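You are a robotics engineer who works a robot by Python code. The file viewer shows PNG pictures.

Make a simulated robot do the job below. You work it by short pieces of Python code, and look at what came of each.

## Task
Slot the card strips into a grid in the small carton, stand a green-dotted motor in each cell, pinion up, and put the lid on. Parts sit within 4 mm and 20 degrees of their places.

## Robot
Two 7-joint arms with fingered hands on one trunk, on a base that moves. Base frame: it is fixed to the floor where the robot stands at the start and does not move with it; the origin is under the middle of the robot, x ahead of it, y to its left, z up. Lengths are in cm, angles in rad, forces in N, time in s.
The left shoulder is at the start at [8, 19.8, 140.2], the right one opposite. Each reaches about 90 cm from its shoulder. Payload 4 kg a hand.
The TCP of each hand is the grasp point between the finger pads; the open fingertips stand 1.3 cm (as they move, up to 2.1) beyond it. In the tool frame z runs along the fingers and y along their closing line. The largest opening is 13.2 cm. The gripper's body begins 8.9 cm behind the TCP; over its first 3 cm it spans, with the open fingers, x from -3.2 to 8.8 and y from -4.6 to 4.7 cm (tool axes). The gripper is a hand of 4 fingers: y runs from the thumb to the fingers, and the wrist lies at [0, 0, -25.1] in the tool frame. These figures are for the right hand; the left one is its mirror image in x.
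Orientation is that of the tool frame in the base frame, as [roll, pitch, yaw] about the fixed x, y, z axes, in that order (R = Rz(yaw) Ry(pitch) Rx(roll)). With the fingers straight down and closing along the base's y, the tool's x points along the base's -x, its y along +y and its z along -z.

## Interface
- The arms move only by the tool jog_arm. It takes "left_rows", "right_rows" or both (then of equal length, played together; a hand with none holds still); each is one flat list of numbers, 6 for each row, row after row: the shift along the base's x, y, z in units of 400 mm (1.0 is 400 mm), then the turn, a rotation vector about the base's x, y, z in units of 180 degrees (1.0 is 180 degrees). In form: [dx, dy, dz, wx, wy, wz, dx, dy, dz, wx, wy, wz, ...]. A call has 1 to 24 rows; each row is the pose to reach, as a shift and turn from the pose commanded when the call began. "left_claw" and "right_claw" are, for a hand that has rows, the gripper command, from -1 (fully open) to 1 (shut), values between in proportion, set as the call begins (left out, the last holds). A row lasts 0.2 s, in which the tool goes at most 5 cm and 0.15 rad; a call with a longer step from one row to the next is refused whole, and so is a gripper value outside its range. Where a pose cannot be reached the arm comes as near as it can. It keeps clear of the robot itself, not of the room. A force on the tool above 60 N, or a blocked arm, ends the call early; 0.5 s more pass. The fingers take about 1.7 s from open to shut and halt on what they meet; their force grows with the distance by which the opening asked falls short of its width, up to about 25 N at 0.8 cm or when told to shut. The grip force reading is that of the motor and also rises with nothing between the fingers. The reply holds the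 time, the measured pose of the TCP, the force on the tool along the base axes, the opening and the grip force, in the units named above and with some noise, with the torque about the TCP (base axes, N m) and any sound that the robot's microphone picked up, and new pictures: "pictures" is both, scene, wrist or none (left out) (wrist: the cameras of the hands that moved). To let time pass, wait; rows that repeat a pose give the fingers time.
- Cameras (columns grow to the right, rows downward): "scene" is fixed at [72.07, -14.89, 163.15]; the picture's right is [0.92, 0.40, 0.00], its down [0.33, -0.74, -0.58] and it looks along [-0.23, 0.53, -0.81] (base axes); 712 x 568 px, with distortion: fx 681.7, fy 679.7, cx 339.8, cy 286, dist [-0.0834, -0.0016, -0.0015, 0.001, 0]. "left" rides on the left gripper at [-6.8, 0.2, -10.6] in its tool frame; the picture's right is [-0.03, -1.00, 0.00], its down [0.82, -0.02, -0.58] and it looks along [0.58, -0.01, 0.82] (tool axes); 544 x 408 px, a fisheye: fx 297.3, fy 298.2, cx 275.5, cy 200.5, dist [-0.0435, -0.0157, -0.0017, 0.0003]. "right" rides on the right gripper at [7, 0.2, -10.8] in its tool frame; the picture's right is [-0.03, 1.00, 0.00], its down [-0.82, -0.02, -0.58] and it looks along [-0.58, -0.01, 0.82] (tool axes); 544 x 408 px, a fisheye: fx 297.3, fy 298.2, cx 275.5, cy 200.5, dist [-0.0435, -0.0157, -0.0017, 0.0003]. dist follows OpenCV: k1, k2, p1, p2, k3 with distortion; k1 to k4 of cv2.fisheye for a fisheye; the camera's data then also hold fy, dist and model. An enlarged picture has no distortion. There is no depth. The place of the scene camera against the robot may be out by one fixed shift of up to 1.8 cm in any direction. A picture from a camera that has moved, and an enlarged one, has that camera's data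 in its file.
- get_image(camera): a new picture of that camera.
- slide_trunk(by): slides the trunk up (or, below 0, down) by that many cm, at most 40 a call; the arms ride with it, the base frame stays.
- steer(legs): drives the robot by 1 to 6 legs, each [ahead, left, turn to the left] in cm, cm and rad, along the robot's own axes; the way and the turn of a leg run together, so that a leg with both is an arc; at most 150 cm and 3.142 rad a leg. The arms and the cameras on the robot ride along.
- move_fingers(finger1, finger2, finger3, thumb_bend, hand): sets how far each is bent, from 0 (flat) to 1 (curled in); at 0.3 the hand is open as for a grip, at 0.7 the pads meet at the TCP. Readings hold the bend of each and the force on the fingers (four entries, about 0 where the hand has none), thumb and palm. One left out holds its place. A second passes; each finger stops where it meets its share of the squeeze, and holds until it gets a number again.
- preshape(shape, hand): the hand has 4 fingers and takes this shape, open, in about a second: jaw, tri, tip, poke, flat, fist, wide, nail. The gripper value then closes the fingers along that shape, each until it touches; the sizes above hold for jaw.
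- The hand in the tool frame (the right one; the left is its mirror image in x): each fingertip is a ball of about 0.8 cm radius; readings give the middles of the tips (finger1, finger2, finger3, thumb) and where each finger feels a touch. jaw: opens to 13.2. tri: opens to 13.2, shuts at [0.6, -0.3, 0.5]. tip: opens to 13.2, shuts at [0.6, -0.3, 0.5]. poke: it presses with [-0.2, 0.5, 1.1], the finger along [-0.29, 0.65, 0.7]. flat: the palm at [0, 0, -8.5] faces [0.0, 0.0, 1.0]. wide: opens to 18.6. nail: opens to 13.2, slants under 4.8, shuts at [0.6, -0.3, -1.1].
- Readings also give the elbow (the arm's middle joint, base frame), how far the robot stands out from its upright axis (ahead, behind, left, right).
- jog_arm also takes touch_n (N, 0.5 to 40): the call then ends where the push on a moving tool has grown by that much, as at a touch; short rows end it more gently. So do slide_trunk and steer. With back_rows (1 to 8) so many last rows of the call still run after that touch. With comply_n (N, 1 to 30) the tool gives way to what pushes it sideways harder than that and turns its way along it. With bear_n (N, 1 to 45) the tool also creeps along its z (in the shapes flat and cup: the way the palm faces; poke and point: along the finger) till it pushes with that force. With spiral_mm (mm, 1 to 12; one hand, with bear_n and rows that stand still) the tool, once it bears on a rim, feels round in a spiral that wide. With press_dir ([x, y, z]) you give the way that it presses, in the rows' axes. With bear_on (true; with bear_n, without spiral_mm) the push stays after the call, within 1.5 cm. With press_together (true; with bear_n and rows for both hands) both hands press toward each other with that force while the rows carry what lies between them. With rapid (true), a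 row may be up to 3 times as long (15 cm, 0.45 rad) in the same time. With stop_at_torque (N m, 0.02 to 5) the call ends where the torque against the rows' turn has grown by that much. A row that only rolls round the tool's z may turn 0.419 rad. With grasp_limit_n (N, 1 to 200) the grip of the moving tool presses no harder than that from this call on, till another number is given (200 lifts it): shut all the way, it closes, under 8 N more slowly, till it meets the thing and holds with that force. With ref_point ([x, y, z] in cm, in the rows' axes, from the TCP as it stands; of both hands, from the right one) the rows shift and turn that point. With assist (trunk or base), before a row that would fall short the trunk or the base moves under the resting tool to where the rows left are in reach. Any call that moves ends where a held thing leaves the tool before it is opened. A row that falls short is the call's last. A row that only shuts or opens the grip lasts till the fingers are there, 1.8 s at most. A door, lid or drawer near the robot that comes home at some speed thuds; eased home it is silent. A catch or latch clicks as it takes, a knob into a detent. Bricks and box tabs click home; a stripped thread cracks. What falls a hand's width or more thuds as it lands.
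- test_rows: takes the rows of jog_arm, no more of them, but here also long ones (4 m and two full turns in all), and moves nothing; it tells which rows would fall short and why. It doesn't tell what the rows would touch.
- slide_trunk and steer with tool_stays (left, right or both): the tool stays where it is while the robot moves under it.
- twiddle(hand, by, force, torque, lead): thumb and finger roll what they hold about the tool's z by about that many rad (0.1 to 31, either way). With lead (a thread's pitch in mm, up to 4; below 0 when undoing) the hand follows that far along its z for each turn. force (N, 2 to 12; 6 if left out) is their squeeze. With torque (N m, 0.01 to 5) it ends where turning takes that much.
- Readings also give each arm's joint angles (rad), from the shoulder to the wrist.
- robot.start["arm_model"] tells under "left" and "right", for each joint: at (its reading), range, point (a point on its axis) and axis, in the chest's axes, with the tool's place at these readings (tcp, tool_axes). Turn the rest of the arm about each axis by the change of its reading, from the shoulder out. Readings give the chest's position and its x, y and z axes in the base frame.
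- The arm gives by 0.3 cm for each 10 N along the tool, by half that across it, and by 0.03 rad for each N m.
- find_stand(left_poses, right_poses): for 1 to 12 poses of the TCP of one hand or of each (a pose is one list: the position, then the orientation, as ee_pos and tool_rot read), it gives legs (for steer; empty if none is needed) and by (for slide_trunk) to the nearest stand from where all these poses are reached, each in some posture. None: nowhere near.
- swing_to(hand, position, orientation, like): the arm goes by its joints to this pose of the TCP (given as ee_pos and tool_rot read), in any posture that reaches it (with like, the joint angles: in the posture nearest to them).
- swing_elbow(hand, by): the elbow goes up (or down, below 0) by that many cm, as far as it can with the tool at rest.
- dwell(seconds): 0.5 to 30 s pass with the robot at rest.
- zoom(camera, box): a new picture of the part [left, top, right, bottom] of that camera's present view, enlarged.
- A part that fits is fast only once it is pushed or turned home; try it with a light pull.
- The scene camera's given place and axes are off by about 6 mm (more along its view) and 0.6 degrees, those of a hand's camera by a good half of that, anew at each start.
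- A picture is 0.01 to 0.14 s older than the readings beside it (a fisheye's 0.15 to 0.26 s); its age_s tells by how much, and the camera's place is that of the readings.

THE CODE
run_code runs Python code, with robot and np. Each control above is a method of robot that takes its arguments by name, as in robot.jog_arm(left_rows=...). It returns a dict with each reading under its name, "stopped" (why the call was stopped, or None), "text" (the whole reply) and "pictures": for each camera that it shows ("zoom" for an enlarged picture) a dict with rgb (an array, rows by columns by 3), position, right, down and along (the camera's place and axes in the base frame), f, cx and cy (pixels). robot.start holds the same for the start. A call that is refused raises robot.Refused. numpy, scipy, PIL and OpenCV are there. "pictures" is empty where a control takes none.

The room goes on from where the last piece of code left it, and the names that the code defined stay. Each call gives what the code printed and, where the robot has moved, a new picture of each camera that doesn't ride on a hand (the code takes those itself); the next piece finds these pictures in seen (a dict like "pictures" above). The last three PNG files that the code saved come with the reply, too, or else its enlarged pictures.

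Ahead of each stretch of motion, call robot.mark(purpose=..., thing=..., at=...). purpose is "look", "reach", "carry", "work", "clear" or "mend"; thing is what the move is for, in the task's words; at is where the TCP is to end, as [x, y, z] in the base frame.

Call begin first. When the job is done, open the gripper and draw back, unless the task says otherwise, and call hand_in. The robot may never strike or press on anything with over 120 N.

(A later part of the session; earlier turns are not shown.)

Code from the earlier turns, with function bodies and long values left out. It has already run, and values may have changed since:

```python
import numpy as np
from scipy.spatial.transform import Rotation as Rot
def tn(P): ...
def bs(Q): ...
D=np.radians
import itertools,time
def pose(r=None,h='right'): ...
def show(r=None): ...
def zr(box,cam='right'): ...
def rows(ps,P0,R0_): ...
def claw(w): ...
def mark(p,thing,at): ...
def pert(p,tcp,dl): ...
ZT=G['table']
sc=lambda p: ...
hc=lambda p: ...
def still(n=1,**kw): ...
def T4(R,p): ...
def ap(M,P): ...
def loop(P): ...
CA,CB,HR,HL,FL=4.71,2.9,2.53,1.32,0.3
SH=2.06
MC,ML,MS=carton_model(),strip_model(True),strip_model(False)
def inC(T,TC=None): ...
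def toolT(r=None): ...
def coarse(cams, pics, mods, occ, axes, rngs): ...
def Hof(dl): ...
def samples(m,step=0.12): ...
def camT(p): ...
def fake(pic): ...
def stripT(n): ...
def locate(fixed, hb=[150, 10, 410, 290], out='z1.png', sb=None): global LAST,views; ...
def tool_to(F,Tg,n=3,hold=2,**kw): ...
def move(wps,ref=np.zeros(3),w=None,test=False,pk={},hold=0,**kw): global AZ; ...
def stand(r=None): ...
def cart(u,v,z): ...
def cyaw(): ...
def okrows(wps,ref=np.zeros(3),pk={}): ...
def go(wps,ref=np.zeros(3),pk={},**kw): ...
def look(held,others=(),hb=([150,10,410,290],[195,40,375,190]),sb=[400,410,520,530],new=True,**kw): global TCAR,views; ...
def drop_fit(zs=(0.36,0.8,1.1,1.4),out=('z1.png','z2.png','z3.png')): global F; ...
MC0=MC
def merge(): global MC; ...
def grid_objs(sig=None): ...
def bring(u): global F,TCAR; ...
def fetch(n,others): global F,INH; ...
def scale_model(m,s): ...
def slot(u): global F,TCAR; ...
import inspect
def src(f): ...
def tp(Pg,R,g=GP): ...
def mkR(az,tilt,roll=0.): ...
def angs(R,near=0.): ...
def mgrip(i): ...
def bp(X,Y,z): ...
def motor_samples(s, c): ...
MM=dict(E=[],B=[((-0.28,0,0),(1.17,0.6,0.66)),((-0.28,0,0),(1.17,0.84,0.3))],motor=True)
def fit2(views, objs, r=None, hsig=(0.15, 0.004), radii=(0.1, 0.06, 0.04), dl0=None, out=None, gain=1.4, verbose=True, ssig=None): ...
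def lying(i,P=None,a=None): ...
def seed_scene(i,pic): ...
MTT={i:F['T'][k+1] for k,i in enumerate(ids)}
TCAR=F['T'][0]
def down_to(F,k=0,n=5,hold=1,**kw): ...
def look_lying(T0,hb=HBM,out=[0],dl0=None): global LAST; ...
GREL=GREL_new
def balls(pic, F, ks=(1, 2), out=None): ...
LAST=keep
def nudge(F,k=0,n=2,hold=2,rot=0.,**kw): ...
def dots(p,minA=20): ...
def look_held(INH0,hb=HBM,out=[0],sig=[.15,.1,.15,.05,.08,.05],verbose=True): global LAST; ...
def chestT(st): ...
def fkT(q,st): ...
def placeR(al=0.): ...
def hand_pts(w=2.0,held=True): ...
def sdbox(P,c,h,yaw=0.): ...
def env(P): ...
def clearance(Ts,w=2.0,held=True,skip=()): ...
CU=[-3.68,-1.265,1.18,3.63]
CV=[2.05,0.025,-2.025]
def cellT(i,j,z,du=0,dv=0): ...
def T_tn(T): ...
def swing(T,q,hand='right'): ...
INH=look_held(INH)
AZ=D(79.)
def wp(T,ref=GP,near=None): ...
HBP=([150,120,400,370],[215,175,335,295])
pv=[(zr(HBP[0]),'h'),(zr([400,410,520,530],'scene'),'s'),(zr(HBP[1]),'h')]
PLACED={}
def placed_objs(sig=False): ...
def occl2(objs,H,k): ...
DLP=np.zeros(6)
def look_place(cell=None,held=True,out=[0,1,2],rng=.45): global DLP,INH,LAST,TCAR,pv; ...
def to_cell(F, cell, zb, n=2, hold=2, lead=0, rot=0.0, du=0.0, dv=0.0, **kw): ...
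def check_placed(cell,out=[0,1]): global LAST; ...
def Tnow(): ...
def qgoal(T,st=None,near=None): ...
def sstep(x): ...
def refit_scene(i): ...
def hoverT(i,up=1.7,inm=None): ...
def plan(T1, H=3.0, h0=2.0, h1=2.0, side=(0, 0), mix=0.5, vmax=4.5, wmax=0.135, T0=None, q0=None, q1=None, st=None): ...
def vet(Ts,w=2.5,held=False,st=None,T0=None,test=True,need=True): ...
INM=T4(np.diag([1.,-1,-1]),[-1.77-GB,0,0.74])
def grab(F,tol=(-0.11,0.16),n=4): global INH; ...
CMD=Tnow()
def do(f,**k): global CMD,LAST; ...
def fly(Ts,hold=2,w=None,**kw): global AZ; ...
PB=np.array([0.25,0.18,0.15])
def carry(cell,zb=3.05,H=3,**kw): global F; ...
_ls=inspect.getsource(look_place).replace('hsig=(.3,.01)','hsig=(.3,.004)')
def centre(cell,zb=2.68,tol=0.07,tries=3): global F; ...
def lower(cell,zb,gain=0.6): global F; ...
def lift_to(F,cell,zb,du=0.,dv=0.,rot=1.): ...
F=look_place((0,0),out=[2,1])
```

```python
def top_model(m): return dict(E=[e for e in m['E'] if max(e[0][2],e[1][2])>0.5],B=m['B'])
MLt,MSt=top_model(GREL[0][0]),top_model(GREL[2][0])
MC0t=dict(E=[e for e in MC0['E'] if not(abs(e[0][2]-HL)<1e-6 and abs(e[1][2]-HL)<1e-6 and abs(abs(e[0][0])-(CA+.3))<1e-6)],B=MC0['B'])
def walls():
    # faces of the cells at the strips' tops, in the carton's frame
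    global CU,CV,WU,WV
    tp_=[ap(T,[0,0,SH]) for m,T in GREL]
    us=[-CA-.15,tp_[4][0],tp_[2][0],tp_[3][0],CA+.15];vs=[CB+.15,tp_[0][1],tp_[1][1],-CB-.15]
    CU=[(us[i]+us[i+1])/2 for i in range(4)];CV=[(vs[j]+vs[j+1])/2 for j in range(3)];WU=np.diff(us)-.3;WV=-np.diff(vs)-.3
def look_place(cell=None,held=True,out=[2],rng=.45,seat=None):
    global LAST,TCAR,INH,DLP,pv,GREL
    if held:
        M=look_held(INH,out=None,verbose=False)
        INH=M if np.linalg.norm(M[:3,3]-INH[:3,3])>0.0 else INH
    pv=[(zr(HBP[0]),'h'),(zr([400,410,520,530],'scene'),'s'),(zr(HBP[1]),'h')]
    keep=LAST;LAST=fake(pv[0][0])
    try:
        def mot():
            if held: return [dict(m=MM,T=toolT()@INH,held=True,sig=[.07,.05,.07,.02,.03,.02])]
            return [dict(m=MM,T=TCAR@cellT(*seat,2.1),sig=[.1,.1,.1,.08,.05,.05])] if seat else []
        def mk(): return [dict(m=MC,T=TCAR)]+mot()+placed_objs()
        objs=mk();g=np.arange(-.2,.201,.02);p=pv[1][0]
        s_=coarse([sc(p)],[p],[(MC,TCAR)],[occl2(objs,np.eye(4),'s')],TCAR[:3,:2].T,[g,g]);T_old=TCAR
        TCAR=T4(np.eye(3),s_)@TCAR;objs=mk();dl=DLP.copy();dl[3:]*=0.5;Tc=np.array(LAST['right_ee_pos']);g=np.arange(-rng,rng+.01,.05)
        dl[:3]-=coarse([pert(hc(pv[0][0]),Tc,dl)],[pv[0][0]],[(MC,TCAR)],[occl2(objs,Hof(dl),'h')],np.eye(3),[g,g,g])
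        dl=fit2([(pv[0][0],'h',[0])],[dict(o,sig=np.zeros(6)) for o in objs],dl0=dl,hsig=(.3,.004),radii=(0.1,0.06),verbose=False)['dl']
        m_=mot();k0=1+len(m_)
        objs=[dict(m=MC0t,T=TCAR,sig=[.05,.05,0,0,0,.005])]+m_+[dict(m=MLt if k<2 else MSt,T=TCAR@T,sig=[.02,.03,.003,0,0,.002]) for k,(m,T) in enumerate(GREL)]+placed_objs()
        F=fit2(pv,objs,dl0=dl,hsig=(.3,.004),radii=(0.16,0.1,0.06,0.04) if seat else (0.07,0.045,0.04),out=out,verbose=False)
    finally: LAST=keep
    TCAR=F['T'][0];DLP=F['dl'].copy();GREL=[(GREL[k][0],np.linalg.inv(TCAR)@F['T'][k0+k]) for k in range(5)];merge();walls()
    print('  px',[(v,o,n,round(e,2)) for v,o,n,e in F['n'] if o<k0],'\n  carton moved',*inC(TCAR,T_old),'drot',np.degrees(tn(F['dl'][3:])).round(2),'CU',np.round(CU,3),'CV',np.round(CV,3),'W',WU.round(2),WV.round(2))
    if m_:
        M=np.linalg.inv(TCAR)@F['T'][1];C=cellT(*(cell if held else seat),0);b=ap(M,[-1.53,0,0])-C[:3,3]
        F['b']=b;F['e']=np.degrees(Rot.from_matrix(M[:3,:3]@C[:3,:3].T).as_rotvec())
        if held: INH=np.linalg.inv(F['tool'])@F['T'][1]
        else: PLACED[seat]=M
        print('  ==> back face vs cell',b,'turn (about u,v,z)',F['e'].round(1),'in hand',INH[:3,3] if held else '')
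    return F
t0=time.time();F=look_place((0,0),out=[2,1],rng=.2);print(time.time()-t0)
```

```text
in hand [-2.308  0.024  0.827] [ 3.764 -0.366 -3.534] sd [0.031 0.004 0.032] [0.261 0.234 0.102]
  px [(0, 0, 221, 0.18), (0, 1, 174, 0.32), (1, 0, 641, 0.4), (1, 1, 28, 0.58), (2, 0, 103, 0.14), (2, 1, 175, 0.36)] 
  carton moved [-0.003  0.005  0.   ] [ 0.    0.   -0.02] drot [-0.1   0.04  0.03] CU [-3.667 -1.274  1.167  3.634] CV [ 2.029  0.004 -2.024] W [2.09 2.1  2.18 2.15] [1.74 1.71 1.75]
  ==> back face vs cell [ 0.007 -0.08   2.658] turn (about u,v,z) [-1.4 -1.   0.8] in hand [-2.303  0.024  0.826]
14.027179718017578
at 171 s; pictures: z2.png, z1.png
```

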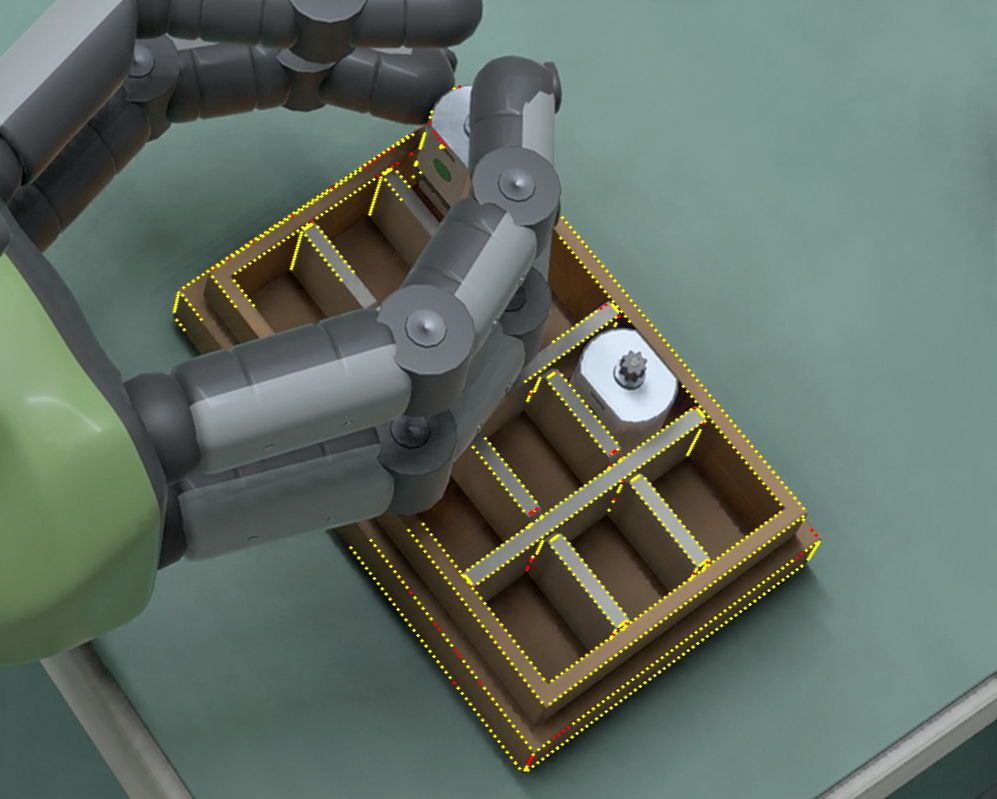

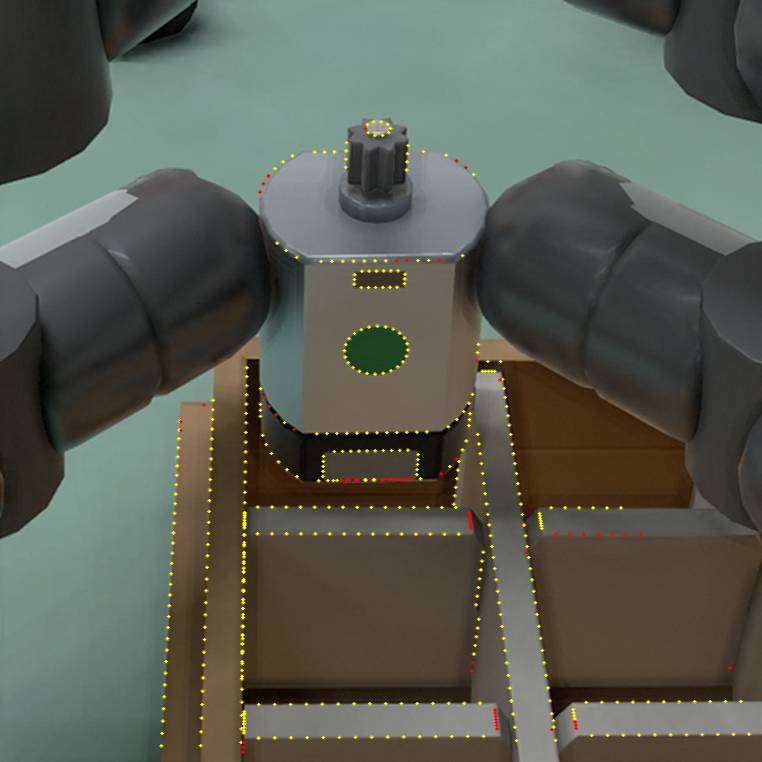

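```python
mark('carry','green-dotted motor',pose()[0]-[0,0,.45])
to_cell(F,(0,0),2.2,n=2,hold=2,lead=1,du=0.015,dv=0.01);F=look_place((0,0),rng=.25)
```

```text
t=172.5 stop None | P [47.64 57.14 86.25] ang [ 89.  -88.7  -4.7] F [ 0.1 -1.2 -0.8] w 1.39 ff [0.1, 2.5, 2.5, 0.1, 0.0, 0.0] q [ 1.44 -0.29  0.79  0.68  2.14 -1.82  0.1 ]
  in hand [-2.274  0.029  0.794] [ 3.498 -0.718 -3.482] sd [0.034 0.005 0.035] [0.257 0.242 0.11 ]
  px [(0, 0, 204, 0.14), (0, 1, 153, 0.32), (1, 0, 636, 0.39), (1, 1, 28, 0.27), (2, 0, 92, 0.14), (2, 1, 152, 0.31)] 
  carton moved [0.001 0.002 0.   ] [0. 0. 0.] drot [0.3  0.07 0.02] CU [-3.665 -1.273  1.166  3.633] CV [ 2.028  0.002 -2.026] W [2.09 2.1  2.18 2.15] [1.74 1.71 1.75]
  ==> back face vs cell [ 0.096 -0.048  2.228] turn (about u,v,z) [-0.7 -1.   0.5] in hand [-2.281  0.021  0.8  ]
at 173 s; pictures: scene, z1.png
```

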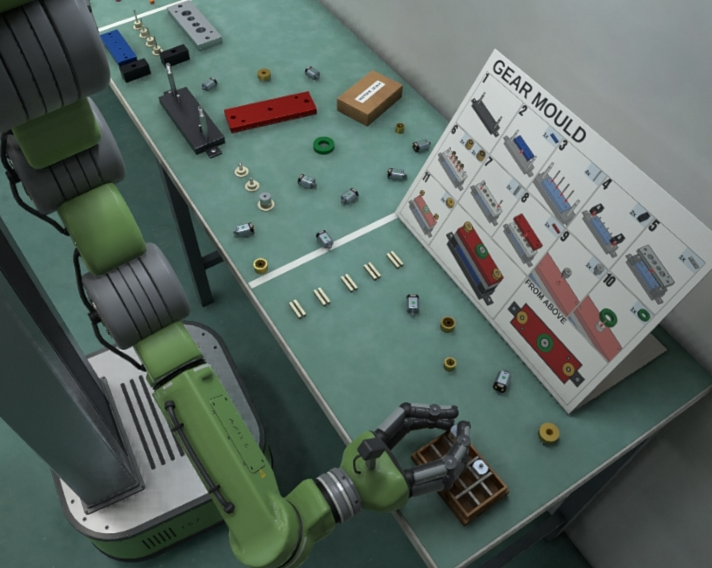

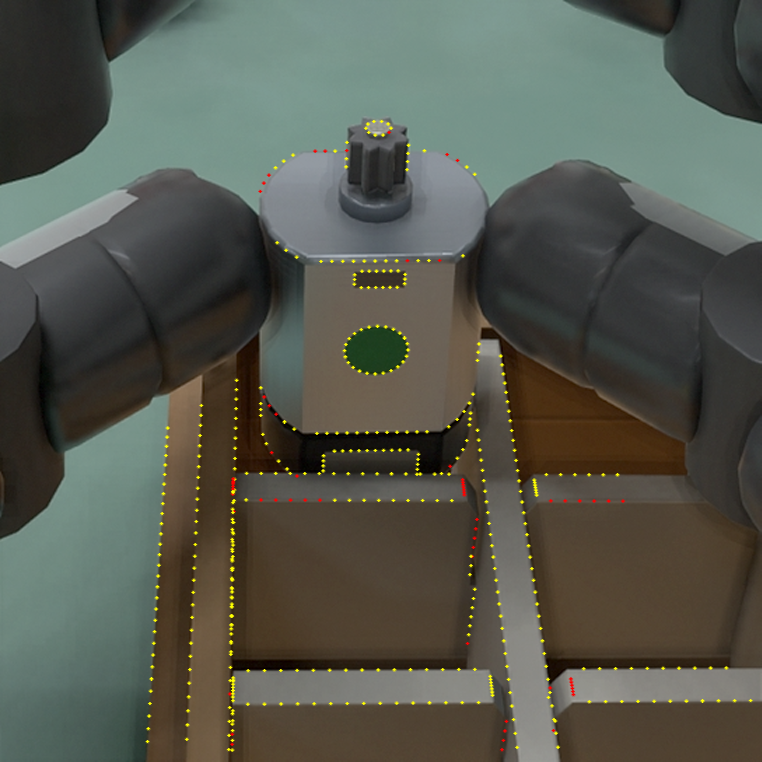

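```python
def release(cell,w=2.2):
    global F
    mark('clear','green-dotted motor',pose()[0]);still(2,right_claw=claw(w),pictures='none')
    F=look_place(held=False,seat=cell,rng=.2,out=[2]);return abs(F['b'][2]-0.58)<0.2 and abs(F['e']).max()<9
def approach(i,up=0.6,H=3,inm=None,w=3.0,**kw):
    global F
    T1=hoverT(i,up,inm);Ts=plan(T1,H=H,h0=2.0,h1=3.0,T0=CMD,wmax=0.145,**kw);assert vet(Ts,T0=CMD)
    mark('reach','green-dotted motor',T1[:3,3]-[0,0,up]);fly(Ts,w=w)
    F=look_lying(MTT[i],hb=[220,160,330,270],out=None);print('  commanded-true',CMD[:3,3]-tn(F['tool'][:3,3]))
ok=release((0,0));print(ok)
if ok:
    Ts=plan(hoverT(8,0.6),H=3,h0=2,h1=3,T0=CMD,wmax=0.145);vet(Ts,T0=CMD);print(clearance(Ts[-3:],3.0,False))
```

```text
t=174.6 stop None | P [47.63 57.14 86.27] ang [ 89.1 -88.6  -4.9] F [-0.9  0.  -0.7] w 2.2 ff [0.0, 0.1, 0.0, 0.1, 0.0, 0.1] q [ 1.44 -0.29  0.8   0.68  2.14 -1.81  0.1 ]
  px [(0, 0, 237, 0.16), (0, 1, 107, 0.39), (1, 0, 666, 0.41), (1, 1, 79, 0.26), (2, 0, 123, 0.14), (2, 1, 107, 0.3)] 
  carton moved [-0.001  0.001  0.   ] [ 0.    0.   -0.02] drot [ 0.61  0.05 -0.02] CU [-3.664 -1.266  1.171  3.633] CV [ 2.031 -0.005 -2.035] W [2.09 2.1  2.17 2.15] [1.74 1.73 1.73]
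  ==> back face vs cell [ 0.085 -0.167  0.587] turn (about u,v,z) [-1.7 -0.   0.6] in hand 
True
  rows 32 no ik [] margin 0.38 clear(mid) {'table': (4.1, 26), 'carton': (2.8, 0)} top z 90 | right hand would fall short: row 19, 20, 21, 22, 23, 24 (row 19: the arm would meet the robot's body; short by 0.2 cm and 2.985 rad; another posture of the arm reaches the last pose; with assist the robot looks for a place from which the rows are in reach) False
{'table': (0.7, 2), 'poster': (5.6, 2)}
at 175 s; pictures: scene, z1.png
```

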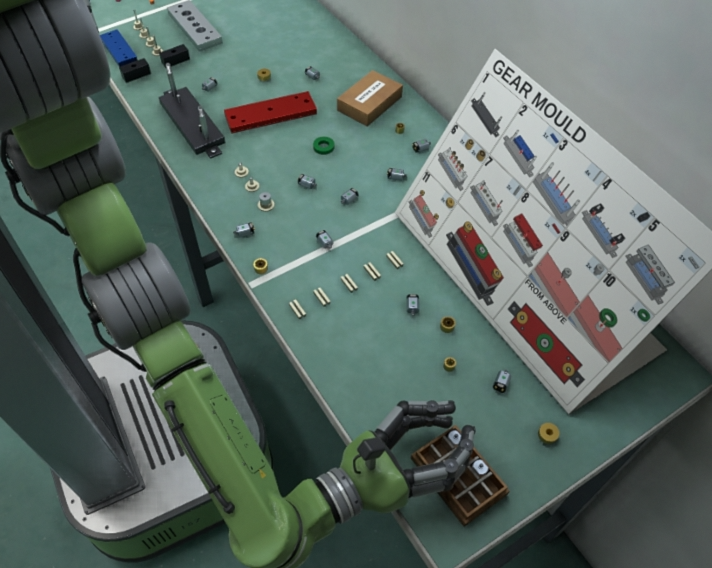

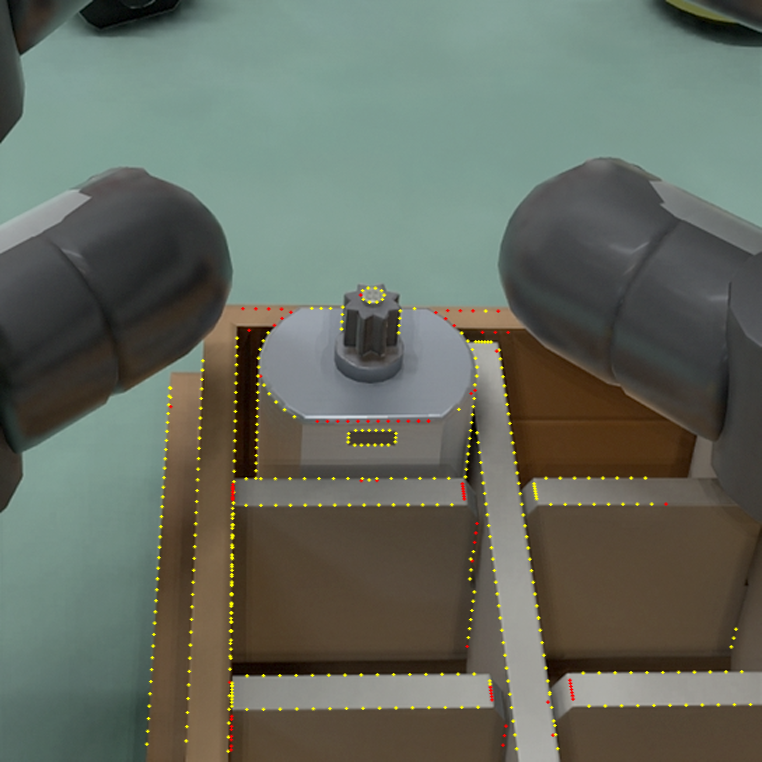

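```python
def rows(ps,P0,R0_):
    o=[];prev=np.zeros(3)
    for P,R in ps:
        r=Rot.from_matrix(R@R0_.T).as_rotvec();a=np.linalg.norm(r)
        if a>1e-6:
            r2=r*(1-2*np.pi/a)
            if np.linalg.norm(r2-prev)<np.linalg.norm(r-prev): r=r2
        prev=r;o+=list(bs(P-P0)/40)+list(bs(r)/np.pi)
    return [float(x) for x in o]
approach(8)
```

```text
rows 32 no ik [] margin 0.38 clear(mid) {'table': (4.1, 26), 'carton': (2.8, 0)} top z 90 | every row is in reach True
t=178.6 stop None | P [33.27 62.23 88.57] ang [-125.3    3.7  -42.1] F [-0.6 -0.6 -1.7] w 2.96 ff [0.0, 0.0, 0.0, 0.0, 0.1, 0.1] q [ 0.92 -0.36  1.05  1.08  1.72 -2.47 -0.75]
t=182.0 stop None | P [29.51 64.59 81.87] ang [-34.4   0.2  -0.3] F [-0.2 -0.1  0.5] w 2.96 ff [0.0, 0.0, 0.1, 0.0, 0.0, 0.1] q [ 0.35 -0.15  0.58  1.48  0.95 -2.45 -2.02]
  fit (view,obj,n,median px): [(0, 0, 218, 0.37)]
  motor in tool [-2.489  0.096  1.209] [-179.78    0.46    0.24] true-reading [-0.224 -0.211 -0.002] dl [-0.439 -0.034  0.214] [0.222 0.145 0.   ]
  commanded-true [-0.079  0.152  0.201]
at 182 s; pictures: scene, 402_zoom.png
```

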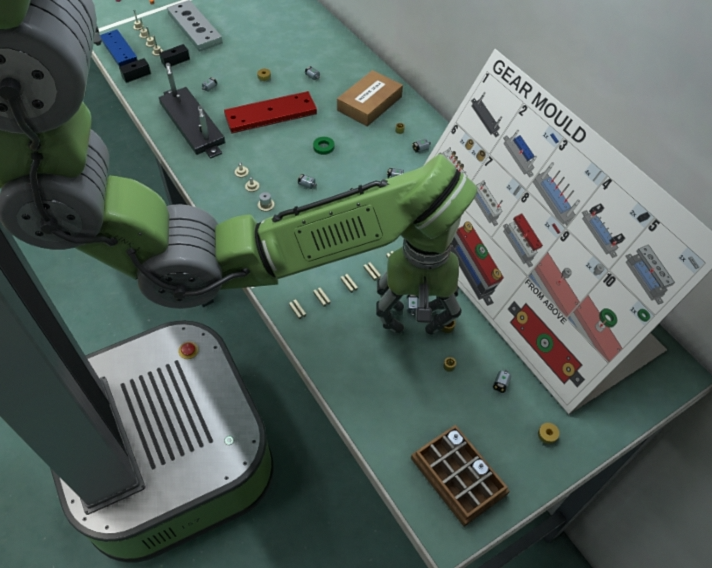

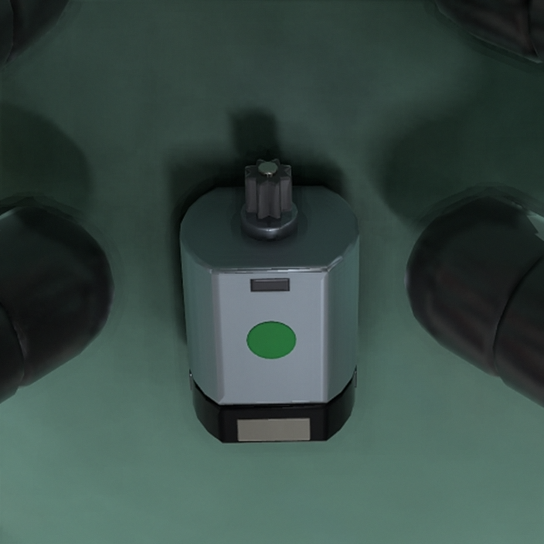

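```python
SMALL={'g1':(8.7,50.4,1.1,1.6),'g2':(32.6,68.2,1.1,1.6),'g3':(37.9,64.6,1.0,1.5),'g4':(-5.7,86.4,1.0,1.5),'n1':(53.2,69.3,1.4,1.2),'n2':(-31.8,72.6,1.4,1.2),'ring':(-9.2,72.5,1.9,1.0)}
LEFT={0,1,2,3,4,5,6,7,8,11}
env0=env
def env(P,skipm=None):
    d=env0(P);it=dict(SMALL);it.update({'m%d'%i:(*tn(MTT[i][:3,3])[:2],1.7,1.5) for i in LEFT if i!=TARGET})
    for k,(t_,n_,r_,h_) in it.items():
        a=np.hypot(P[:,0]-t_,P[:,1]-n_)-r_;b=P[:,2]-ZT-h_;d[k]=np.hypot(np.maximum(a,0),np.maximum(b,0))+np.minimum(np.maximum(a,b),0)
    d['holders']=sdbox(P,np.array([18.6,60,ZT+.35]),np.array([1.6,9.8,.35]));return d
TARGET=8
def short(c,lim=3): return {k:v for k,v in c.items() if v[0]<lim}
print(short(clearance([T_tn(MTT[8]@np.linalg.inv(INM))],3.0,False)))
GB=0.70;INM=T4(np.diag([1.,-1,-1]),[-1.77-GB,0,0.74])
def down_to(F,k=0,n=2,hold=1,**kw):
    Tg=F['T'][k]@np.linalg.inv(INM);To=F['tool'];w=Rot.from_matrix(Tg[:3,:3]@To[:3,:3].T).as_rotvec();d=Tg[:3,3]-To[:3,3];o=[]
    if np.linalg.norm(w)<D(0.9): w*=0;d=ap(F['T'][k],[GB,0,0])-ap(To,ap(INM,[GB,0,0]))
    for i in range(n+hold):
        f=(1-np.cos(np.pi*min(1,(i+1)/n)))/2;o+=list(np.r_[d[:2],d[2]*f]/40)+list(w/np.pi)
    print('  correction',tn(d),np.degrees(tn(w)));return do(robot.jog_arm,right_rows=[float(x) for x in o],pictures='none',**kw)
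def grab(F,tol=(-0.075,0.12),n=2):
    global INH
    down_to(F,n=n,hold=2)
    for k in range(3):
        F=look_lying(F['T'][0],out=None);e=inC(F['T'][0],F['tool'])[0]-INM[:3,3]
        if tol[0]<e[0]<tol[1] and e[2]<0.12 and abs(e[1])<0.2: break
        assert k<2;nudge(F,n=1)
    still(3,right_claw=claw(0.5),grasp_limit_n=3,pictures='none')
    INH=look_held(np.linalg.inv(F['tool'])@F['T'][0],out=None);assert min(LAST['right_finger forces'][1:3])>1.5;LEFT.discard(TARGET)
grab(F)
PB=np.array([0.05,0.14,0.3])
carry((3,0),zb=3.3)
```

```text
{'table': (0.0, 0), 'g2': (0.2, 0)}
  correction [-0.076 -0.07  -0.463] [0. 0. 0.]
t=182.9 stop None | P [29.26 64.48 81.51] ang [-34.6   0.2  -0.3] F [0.1 0.1 0.3] w 2.96 ff [0.0, 0.0, 0.1, 0.1, 0.0, 0.0] q [ 0.35 -0.16  0.56  1.48  0.94 -2.43 -2.04]
  fit (view,obj,n,median px): [(0, 0, 214, 0.36)]
  motor in tool [-2.425 -0.063  0.772] [-179.8     0.41    0.14] true-reading [-0.121 -0.197 -0.076] dl [-0.248 -0.179  0.088] [0.342 0.11  0.   ]
t=188.5 stop None | P [29.25 64.48 81.51] ang [-34.6   0.2  -0.3] F [-0.1  0.4 -1. ] w 1.66 ff [0.1, 2.4, 2.4, 0.1, 0.1, 0.0] q [ 0.35 -0.16  0.56  1.48  0.94 -2.43 -2.04]
  fit (view,obj,n,median px): [(0, 0, 173, 0.35)]
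  in hand [-2.446 -0.045  0.734] [-0.986 -2.036 -0.346] sd [0.026 0.003 0.027] [0.251 0.189 0.102]
  rows 31 no ik [] margin 0.39 clear(mid) {'table': (3.6, 0), 'carton': (2.1, 25), 'g2': (2.7, 0), 'g3': (4.2, 3)} top z 90 | every row is in reach True
t=193.4 stop None | P [38.6  63.01 89.32] ang [-152.1  -13.7  -48.4] F [-0.2 -0.6  0.1] w 1.66 ff [0.0, 2.4, 2.4, 0.0, 0.1, 0.0] q [ 1.03 -0.2   1.14  0.67  1.74 -2.37 -0.66]
t=197.3 stop None | P [55.17 57.53 87.5 ] ang [ 93.  -87.8  -0.5] F [ 0.1 -0.5  0.1] w 1.66 ff [0.1, 2.5, 2.4, 0.1, 0.0, 0.1] q [ 1.44  0.12  0.74  0.24  2.14 -1.9   0.13]
  in hand [-2.441 -0.045  0.72 ] [-1.455 -1.412 -0.391] sd [0.027 0.003 0.026] [0.243 0.21  0.107]
  px [(0, 0, 235, 0.29), (0, 1, 174, 0.39), (1, 0, 457, 0.43), (1, 1, 159, 0.21), (2, 0, 103, 0.33), (2, 1, 175, 0.39)] 
  carton moved [-0.012 -0.006  0.   ] [0.   0.   0.09] drot [0.14 0.1  0.04] CU [-3.666 -1.268  1.175  3.637] CV [ 2.034 -0.001 -2.034] W [2.09 2.11 2.18 2.15] [1.73 1.74 1.73]
  ==> back face vs cell [-0.02  -0.1    3.287] turn (about u,v,z) [-0.5 -0.  -0.3] in hand [-2.45  -0.045  0.736]
  commanded-true [0.076 0.225 0.308]
at 199 s; pictures: scene, z1.png
```

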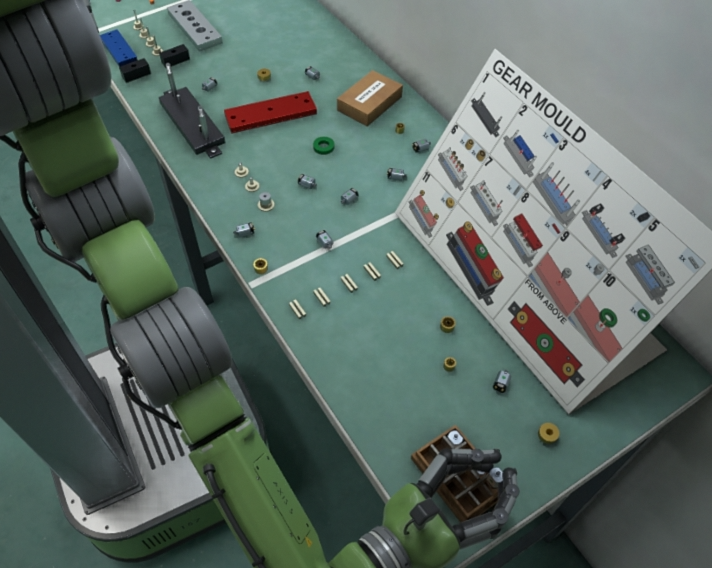

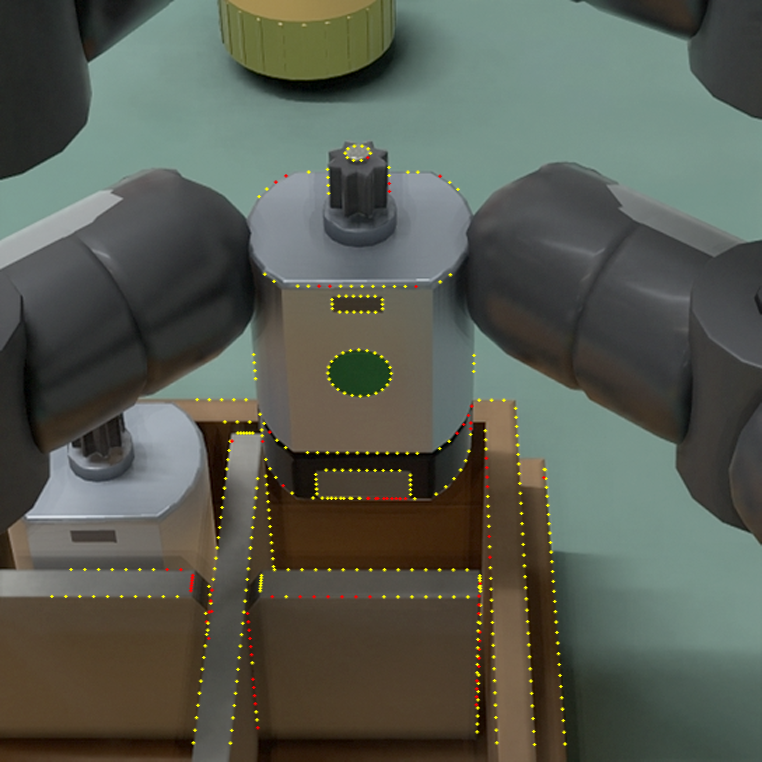

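```python
DU,DV=0.015,-0.01
def enter(cell,zb=2.24,tol=0.06):
    global F
    def off(): return max(abs(F['b'][0]-DU),abs(F['b'][1]-DV))
    to_cell(F,cell,2.64,n=2,hold=2,lead=1 if off()>0.12 else 0,du=DU,dv=DV,rot=1. if abs(F['e']).max()>2 else 0.);F=look_place(cell,rng=.25)
    if off()>0.11: return False
    g=0.6 if off()>0.04 else 0.
    to_cell(F,cell,zb,n=2,hold=2,du=DU+(F['b'][0]-DU)*(1-g),dv=DV+(F['b'][1]-DV)*(1-g));F=look_place(cell,rng=.25)
    return F['b'][2]<2.35 and abs(F['e']).max()<3 and off()<0.16
ok=enter((3,0));print(ok)
```

```text
t=202.1 stop None | P [55.15 57.68 86.72] ang [ 93.2 -87.8  -0.6] F [-0.4 -0.3  0.9] w 1.66 ff [0.0, 2.4, 2.4, 0.0, 0.0, 0.1] q [ 1.44  0.16  0.69  0.23  2.14 -1.89  0.1 ]
  in hand [-2.445 -0.046  0.725] [-1.374 -1.506 -0.42 ] sd [0.028 0.003 0.028] [0.254 0.212 0.109]
  px [(0, 0, 226, 0.21), (0, 1, 175, 0.4), (1, 0, 478, 0.49), (1, 1, 157, 0.22), (2, 0, 105, 0.29), (2, 1, 175, 0.4)] 
  carton moved [ 0.003 -0.002  0.   ] [0.   0.   0.03] drot [0.17 0.1  0.09] CU [-3.667 -1.272  1.17   3.636] CV [ 2.036  0.002 -2.034] W [2.09 2.1  2.18 2.15] [1.73 1.74 1.73]
  ==> back face vs cell [0.025 0.029 2.641] turn (about u,v,z) [-0.5  0.  -0.2] in hand [-2.452 -0.047  0.738]
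t=206.5 stop None | P [55.16 57.65 86.35] ang [ 93.1 -87.8  -0.5] F [ 0.9  0.5 -0.7] w 1.66 ff [0.0, 2.4, 2.5, 0.1, 0.0, 0.0] q [ 1.44  0.17  0.66  0.23  2.14 -1.89  0.09]
  in hand [-2.415 -0.048  0.696] [-1.156 -1.756 -0.389] sd [0.03  0.004 0.03 ] [0.248 0.205 0.113]
  px [(0, 0, 219, 0.3), (0, 1, 173, 0.51), (1, 0, 488, 0.5), (1, 1, 159, 0.26), (2, 0, 102, 0.3), (2, 1, 174, 0.38)] 
  carton moved [0.002 0.    0.   ] [ 0.    0.   -0.01] drot [0.35 0.11 0.14] CU [-3.668 -1.276  1.166  3.634] CV [ 2.038  0.002 -2.036] W [2.08 2.1  2.18 2.15] [1.72 1.75 1.73]
  ==> back face vs cell [0.019 0.035 2.271] turn (about u,v,z) [-0.4  0.   0.1] in hand [-2.46  -0.045  0.738]
True
at 208 s; pictures: scene, z1.png
```

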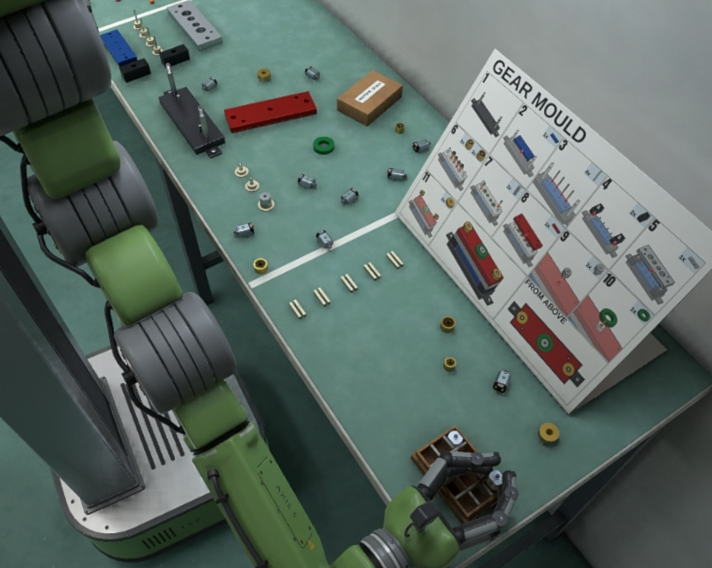

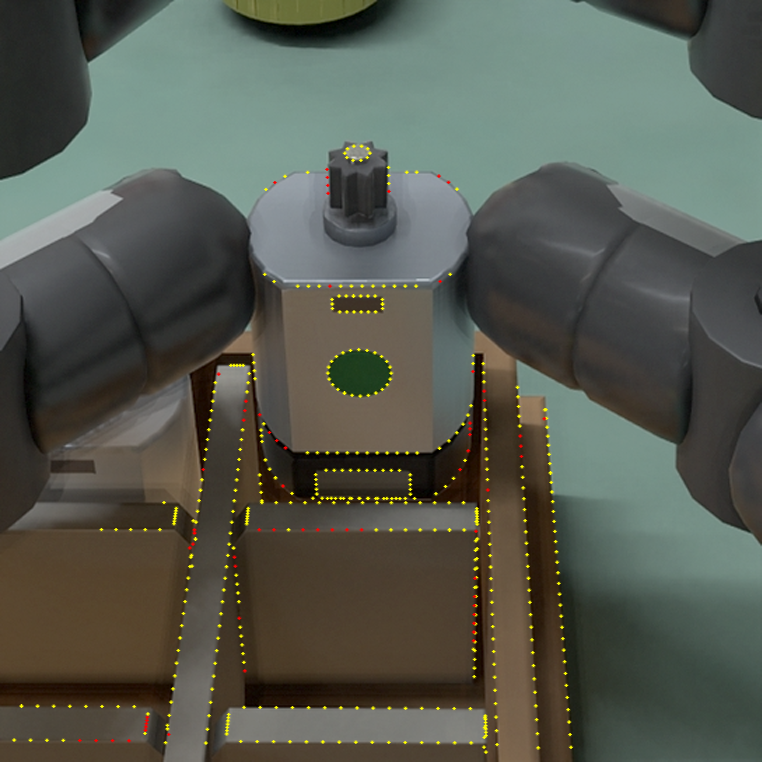

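```python
ok=release((3,0),w=2.05);print(ok)
if ok:
    TARGET=7;print(short(clearance([T_tn(MTT[7]@np.linalg.inv(INM))],3.0,False)));approach(7)
```

```text
t=208.5 stop None | P [55.18 57.65 86.39] ang [ 93.2 -87.9  -0.5] F [ 0.4 -0.9  0.2] w 2.1 ff [0.1, 0.0, 0.1, 0.1, 0.1, 0.0] q [ 1.44  0.17  0.66  0.23  2.14 -1.89  0.09]
  px [(0, 0, 235, 0.21), (0, 1, 113, 0.34), (1, 0, 529, 0.48), (1, 1, 107, 0.51), (2, 0, 116, 0.21), (2, 1, 113, 0.56)] 
  carton moved [0.004 0.002 0.   ] [0.   0.   0.03] drot [0.43 0.07 0.14] CU [-3.671 -1.284  1.16   3.633] CV [ 2.027 -0.013 -2.04 ] W [2.08 2.09 2.19 2.15] [1.75 1.74 1.72]
  ==> back face vs cell [ 0.076 -0.089  0.509] turn (about u,v,z) [-2.5  0.4  0.5] in hand 
True
{'table': (0.0, 0), 'holders': (1.9, 0)}
  rows 35 no ik [] margin 0.24 clear(mid) {'table': (4.1, 29), 'carton': (2.2, 0), 'g2': (5.9, 12), 'g3': (5.0, 8), 'holders': (3.9, 28)} top z 90 | every row is in reach True
t=212.8 stop None | P [26.72 62.37 88.85] ang [-112.6   -0.3  -44.2] F [-0.2  0.6  0.3] w 3.07 ff [0.0, 0.0, 0.0, 0.1, 0.0, 0.0] q [ 0.78 -0.4   1.19  0.94  1.89 -2.68 -0.67]
t=217.8 stop None | P [12.64 61.32 81.84] ang [-1.3  0.2 -0. ] F [0.3 0.8 0.5] w 3.07 ff [0.0, 0.0, 0.1, 0.0, 0.0, 0.1] q [-0.12 -0.29  0.45  1.8   1.04 -2.56 -2.05]
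  fit (view,obj,n,median px): [(0, 0, 213, 0.38)]
  motor in tool [-2.686 -0.017  1.152] [-179.94    0.48    0.02] true-reading [-0.035 -0.151 -0.032] dl [-0.159 -0.08   0.248] [ 0.251  0.31  -0.   ]
  commanded-true [-0.175  0.209  0.261]
at 218 s; pictures: scene, z1.png
```

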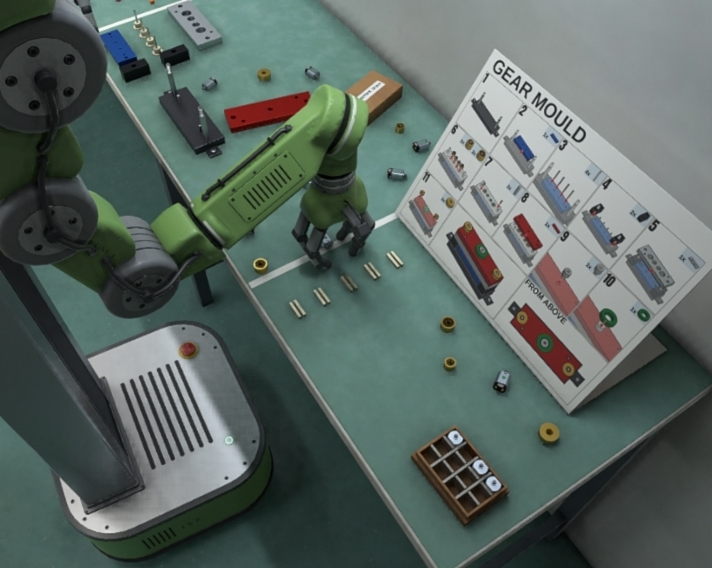

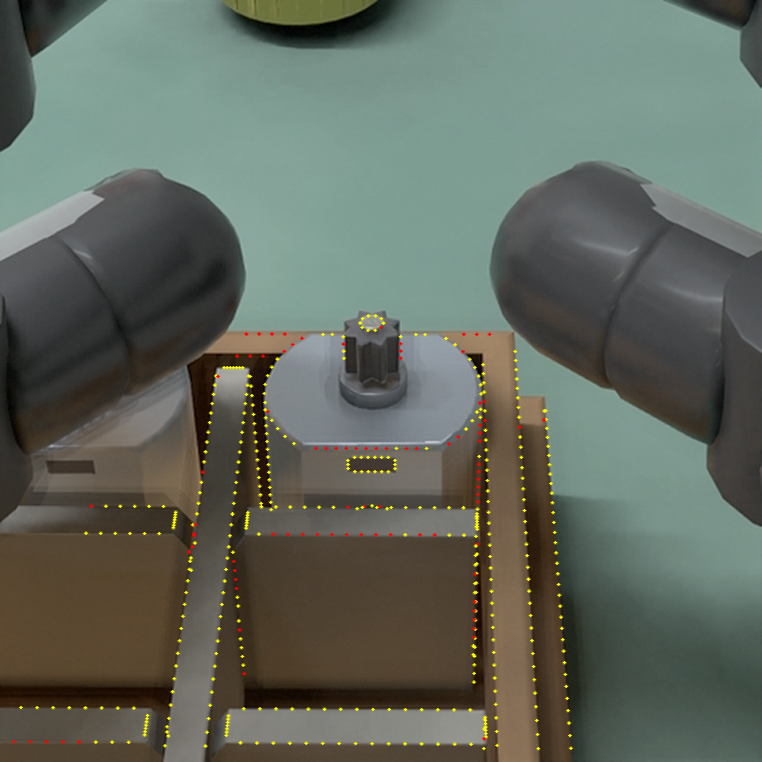

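```python
grab(F)
PB=np.array([0.03,0.18,0.33])
carry((1,0),zb=3.3)
ok=enter((1,0));print(ok)
```

```text
correction [-0.219  0.021 -0.404] [0. 0. 0.]
t=218.6 stop None | P [12.3  61.45 81.52] ang [-1.3  0.2 -0. ] F [-0.5 -0.3  0. ] w 3.07 ff [0.0, 0.1, 0.1, 0.0, 0.0, 0.1] q [-0.12 -0.28  0.44  1.8   1.02 -2.54 -2.05]
  fit (view,obj,n,median px): [(0, 0, 217, 0.41)]
  motor in tool [-2.369  0.116  0.793] [180.     0.52   0.09] true-reading [-0.003 -0.152 -0.07 ] dl [-0.259 -0.176  0.113] [0.168 0.254 0.   ]
t=224.2 stop None | P [12.3  61.45 81.51] ang [-1.3  0.2 -0. ] F [-0.2  0.6 -0.2] w 1.47 ff [0.0, 2.2, 2.2, 0.0, 0.0, 0.0] q [-0.12 -0.28  0.44  1.8   1.02 -2.54 -2.05]
  fit (view,obj,n,median px): [(0, 0, 176, 0.38)]
  in hand [-2.426  0.011  0.788] [ 0.11  -0.632  1.282] sd [0.023 0.003 0.024] [0.239 0.182 0.111]
  rows 35 no ik [] margin 0.27 clear(mid) {'table': (3.6, 0), 'carton': (2.0, 29), 'g3': (5.6, 22), 'holders': (3.2, 1)} top z 90 | every row is in reach True
t=229.4 stop None | P [26.9  61.92 89.22] ang [-133.6  -11.3  -50.3] F [ 0.1 -0.1 -0.1] w 1.47 ff [0.0, 2.1, 2.2, 0.0, 0.1, 0.1] q [ 0.86 -0.52  1.37  0.72  1.81 -2.47 -0.73]
t=233.5 stop None | P [50.26 57.18 87.34] ang [ 91.9 -89.1   1. ] F [-1.  -0.2 -0.6] w 1.47 ff [0.0, 2.1, 2.3, 0.0, 0.1, 0.0] q [ 1.44 -0.16  1.    0.23  2.17 -1.89  0.12]
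  in hand [-2.386  0.014  0.779] [ 0.152 -1.881  0.95 ] sd [0.029 0.003 0.03 ] [0.243 0.218 0.11 ]
  px [(0, 0, 135, 0.24), (0, 1, 177, 0.38), (1, 0, 450, 0.23), (1, 1, 127, 0.21), (2, 0, 17, 0.17), (2, 1, 177, 0.35)] 
  carton moved [0.006 0.004 0.   ] [ 0.    0.   -0.04] drot [ 0.09 -0.11 -0.08] CU [-3.668 -1.266  1.175  3.634] CV [ 2.028 -0.015 -2.042] W [2.08 2.12 2.17 2.15] [1.74 1.74 1.72]
  ==> back face vs cell [0.005 0.025 3.263] turn (about u,v,z) [ 0.7 -0.   0.2] in hand [-2.437  0.009  0.835]
  commanded-true [0.012 0.205 0.353]
t=238.0 stop None | P [50.3  57.26 86.66] ang [ 92.1 -89.1   1. ] F [-0.6  0.1 -0.1] w 1.47 ff [0.1, 2.1, 2.1, 0.0, 0.0, 0.0] q [ 1.45 -0.14  0.97  0.22  2.17 -1.89  0.11]
  in hand [-2.403  0.013  0.799] [ 0.222 -1.832  0.951] sd [0.031 0.003 0.031] [0.251 0.218 0.113]
  px [(0, 0, 111, 0.17), (0, 1, 177, 0.36), (1, 0, 450, 0.23), (1, 1, 125, 0.2), (2, 0, 8, 1.02), (2, 1, 177, 0.35)] 
  carton moved [0.001 0.    0.   ] [0.   0.   0.02] drot [ 0.18 -0.21 -0.02] CU [-3.669 -1.269  1.174  3.634] CV [ 2.03  -0.014 -2.044] W [2.08 2.12 2.17 2.15] [1.74 1.75 1.71]
  ==> back face vs cell [0.034 0.009 2.698] turn (about u,v,z) [ 0.8 -0.   0.3] in hand [-2.434  0.009  0.832]
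t=242.0 stop None | P [50.17 57.21 86.25] ang [ 92.  -89.1   1. ] F [-0.3 -0.6  0.9] w 1.47 ff [0.0, 2.1, 2.5, 0.0, 0.0, 0.0] q [ 1.45 -0.13  0.95  0.22  2.17 -1.89  0.09]
  in hand [-2.383  0.013  0.78 ] [ 0.317 -2.051  0.939] sd [0.032 0.003 0.032] [0.258 0.235 0.112]
  px [(0, 0, 99, 0.12), (0, 1, 156, 0.36), (1, 0, 456, 0.21), (1, 1, 123, 0.23), (2, 1, 157, 0.33)] 
  carton moved [-0.001 -0.001  0.   ] [ 0.    0.   -0.01] drot [ 0.17 -0.06  0.02] CU [-3.669 -1.268  1.175  3.634] CV [ 2.032 -0.012 -2.043] W [2.08 2.12 2.17 2.15] [1.74 1.75 1.71]
  ==> back face vs cell [-0.055 -0.028  2.248] turn (about u,v,z) [1.1 0.  0.3] in hand [-2.433  0.011  0.835]
True
at 243 s; pictures: scene, z1.png
```

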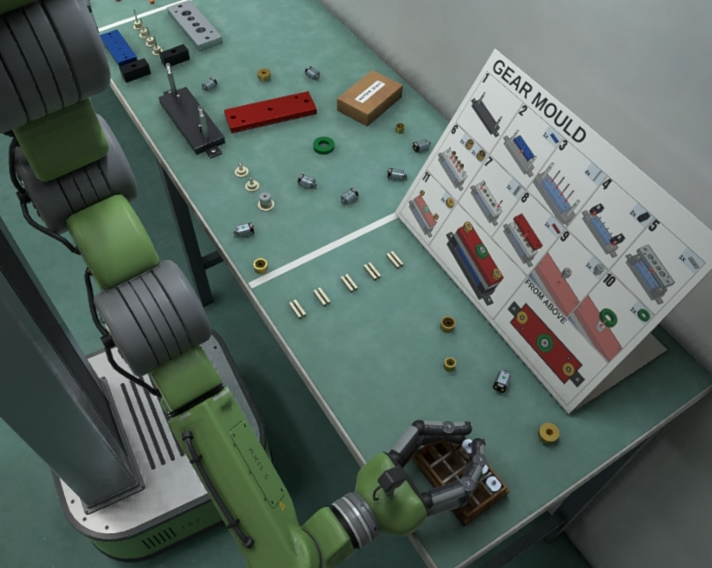

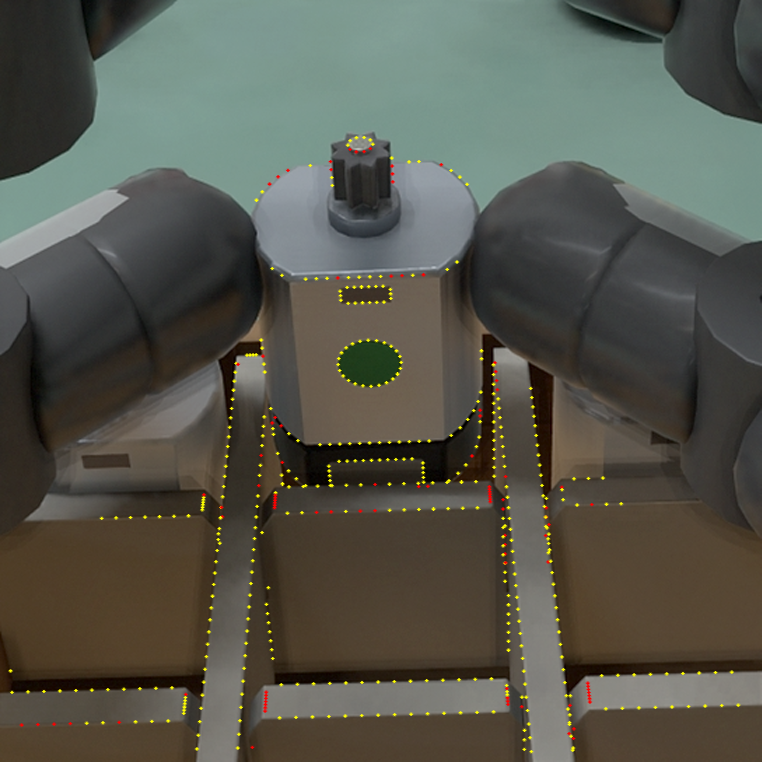

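```python
ok=release((1,0),w=2.05);print(ok)
if ok:
    TARGET=5;print(short(clearance([T_tn(MTT[5]@np.linalg.inv(INM))],3.0,False)))
    def hoverT(i,up=1.7,inm=None):
        T=T_tn(MTT[i]@np.linalg.inv(INM if inm is None else inm));T[:3,3]+=np.array([-0.1,0.18,0.22+up]);return T
    approach(5,up=0.5)
```

```text
t=244.1 stop None | P [50.17 57.21 86.27] ang [ 91.9 -89.1   1. ] F [-0.1  0.  -0.3] w 2.11 ff [0.0, 0.1, 0.4, 0.0, 0.0, 0.0] q [ 1.45 -0.13  0.95  0.22  2.17 -1.89  0.09]
  px [(0, 0, 117, 0.17), (0, 1, 106, 0.4), (1, 0, 486, 0.24), (1, 1, 74, 0.59), (2, 0, 10, 0.26), (2, 1, 85, 0.72)] 
  carton moved [-0.002  0.004  0.   ] [ 0.  0. -0.] drot [-0.01 -0.08  0.02] CU [-3.678 -1.274  1.182  3.637] CV [ 2.011 -0.035 -2.046] W [2.06 2.15 2.16 2.15] [1.78 1.71 1.71]
  ==> back face vs cell [-0.059 -0.273  0.682] turn (about u,v,z) [-3.3 -0.2 -0.2] in hand 
True
{'table': (0.0, 0), 'm4': (1.3, 0)}
  rows 28 no ik [] margin 0.28 clear(mid) {'table': (4.2, 22), 'carton': (2.5, 1), 'g3': (5.7, 3), 'm4': (4.7, 22), 'holders': (5.4, 16)} top z 90 | every row is in reach True
t=247.6 stop None | P [20.91 65.51 89.85] ang [-158.1  -33.2  -28.8] F [ 0.3  0.1 -0.6] w 3.05 ff [0.1, 0.0, 0.0, 0.0, 0.0, 0.0] q [ 0.58 -0.48  1.46  0.68  1.67 -2.45 -0.08]
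t=251.5 stop None | P [ 4.64 67.07 81.94] ang [-75.8  -0.1  -0.1] F [0.7 0.1 0.2] w 3.05 ff [0.1, 0.1, 0.1, 0.1, 0.1, 0.0] q [-0.33 -0.31  0.91  1.23  0.86 -2.32 -0.72]
  fit (view,obj,n,median px): [(0, 0, 214, 0.29)]
  motor in tool [-2.441 -0.157  1.224] [-179.9    -0.17    0.09] true-reading [-0.183 -0.229 -0.036] dl [-0.072 -0.09   0.176] [-0.069  0.013  0.   ]
  commanded-true [0.054 0.185 0.228]
at 251 s; pictures: scene, z1.png
```

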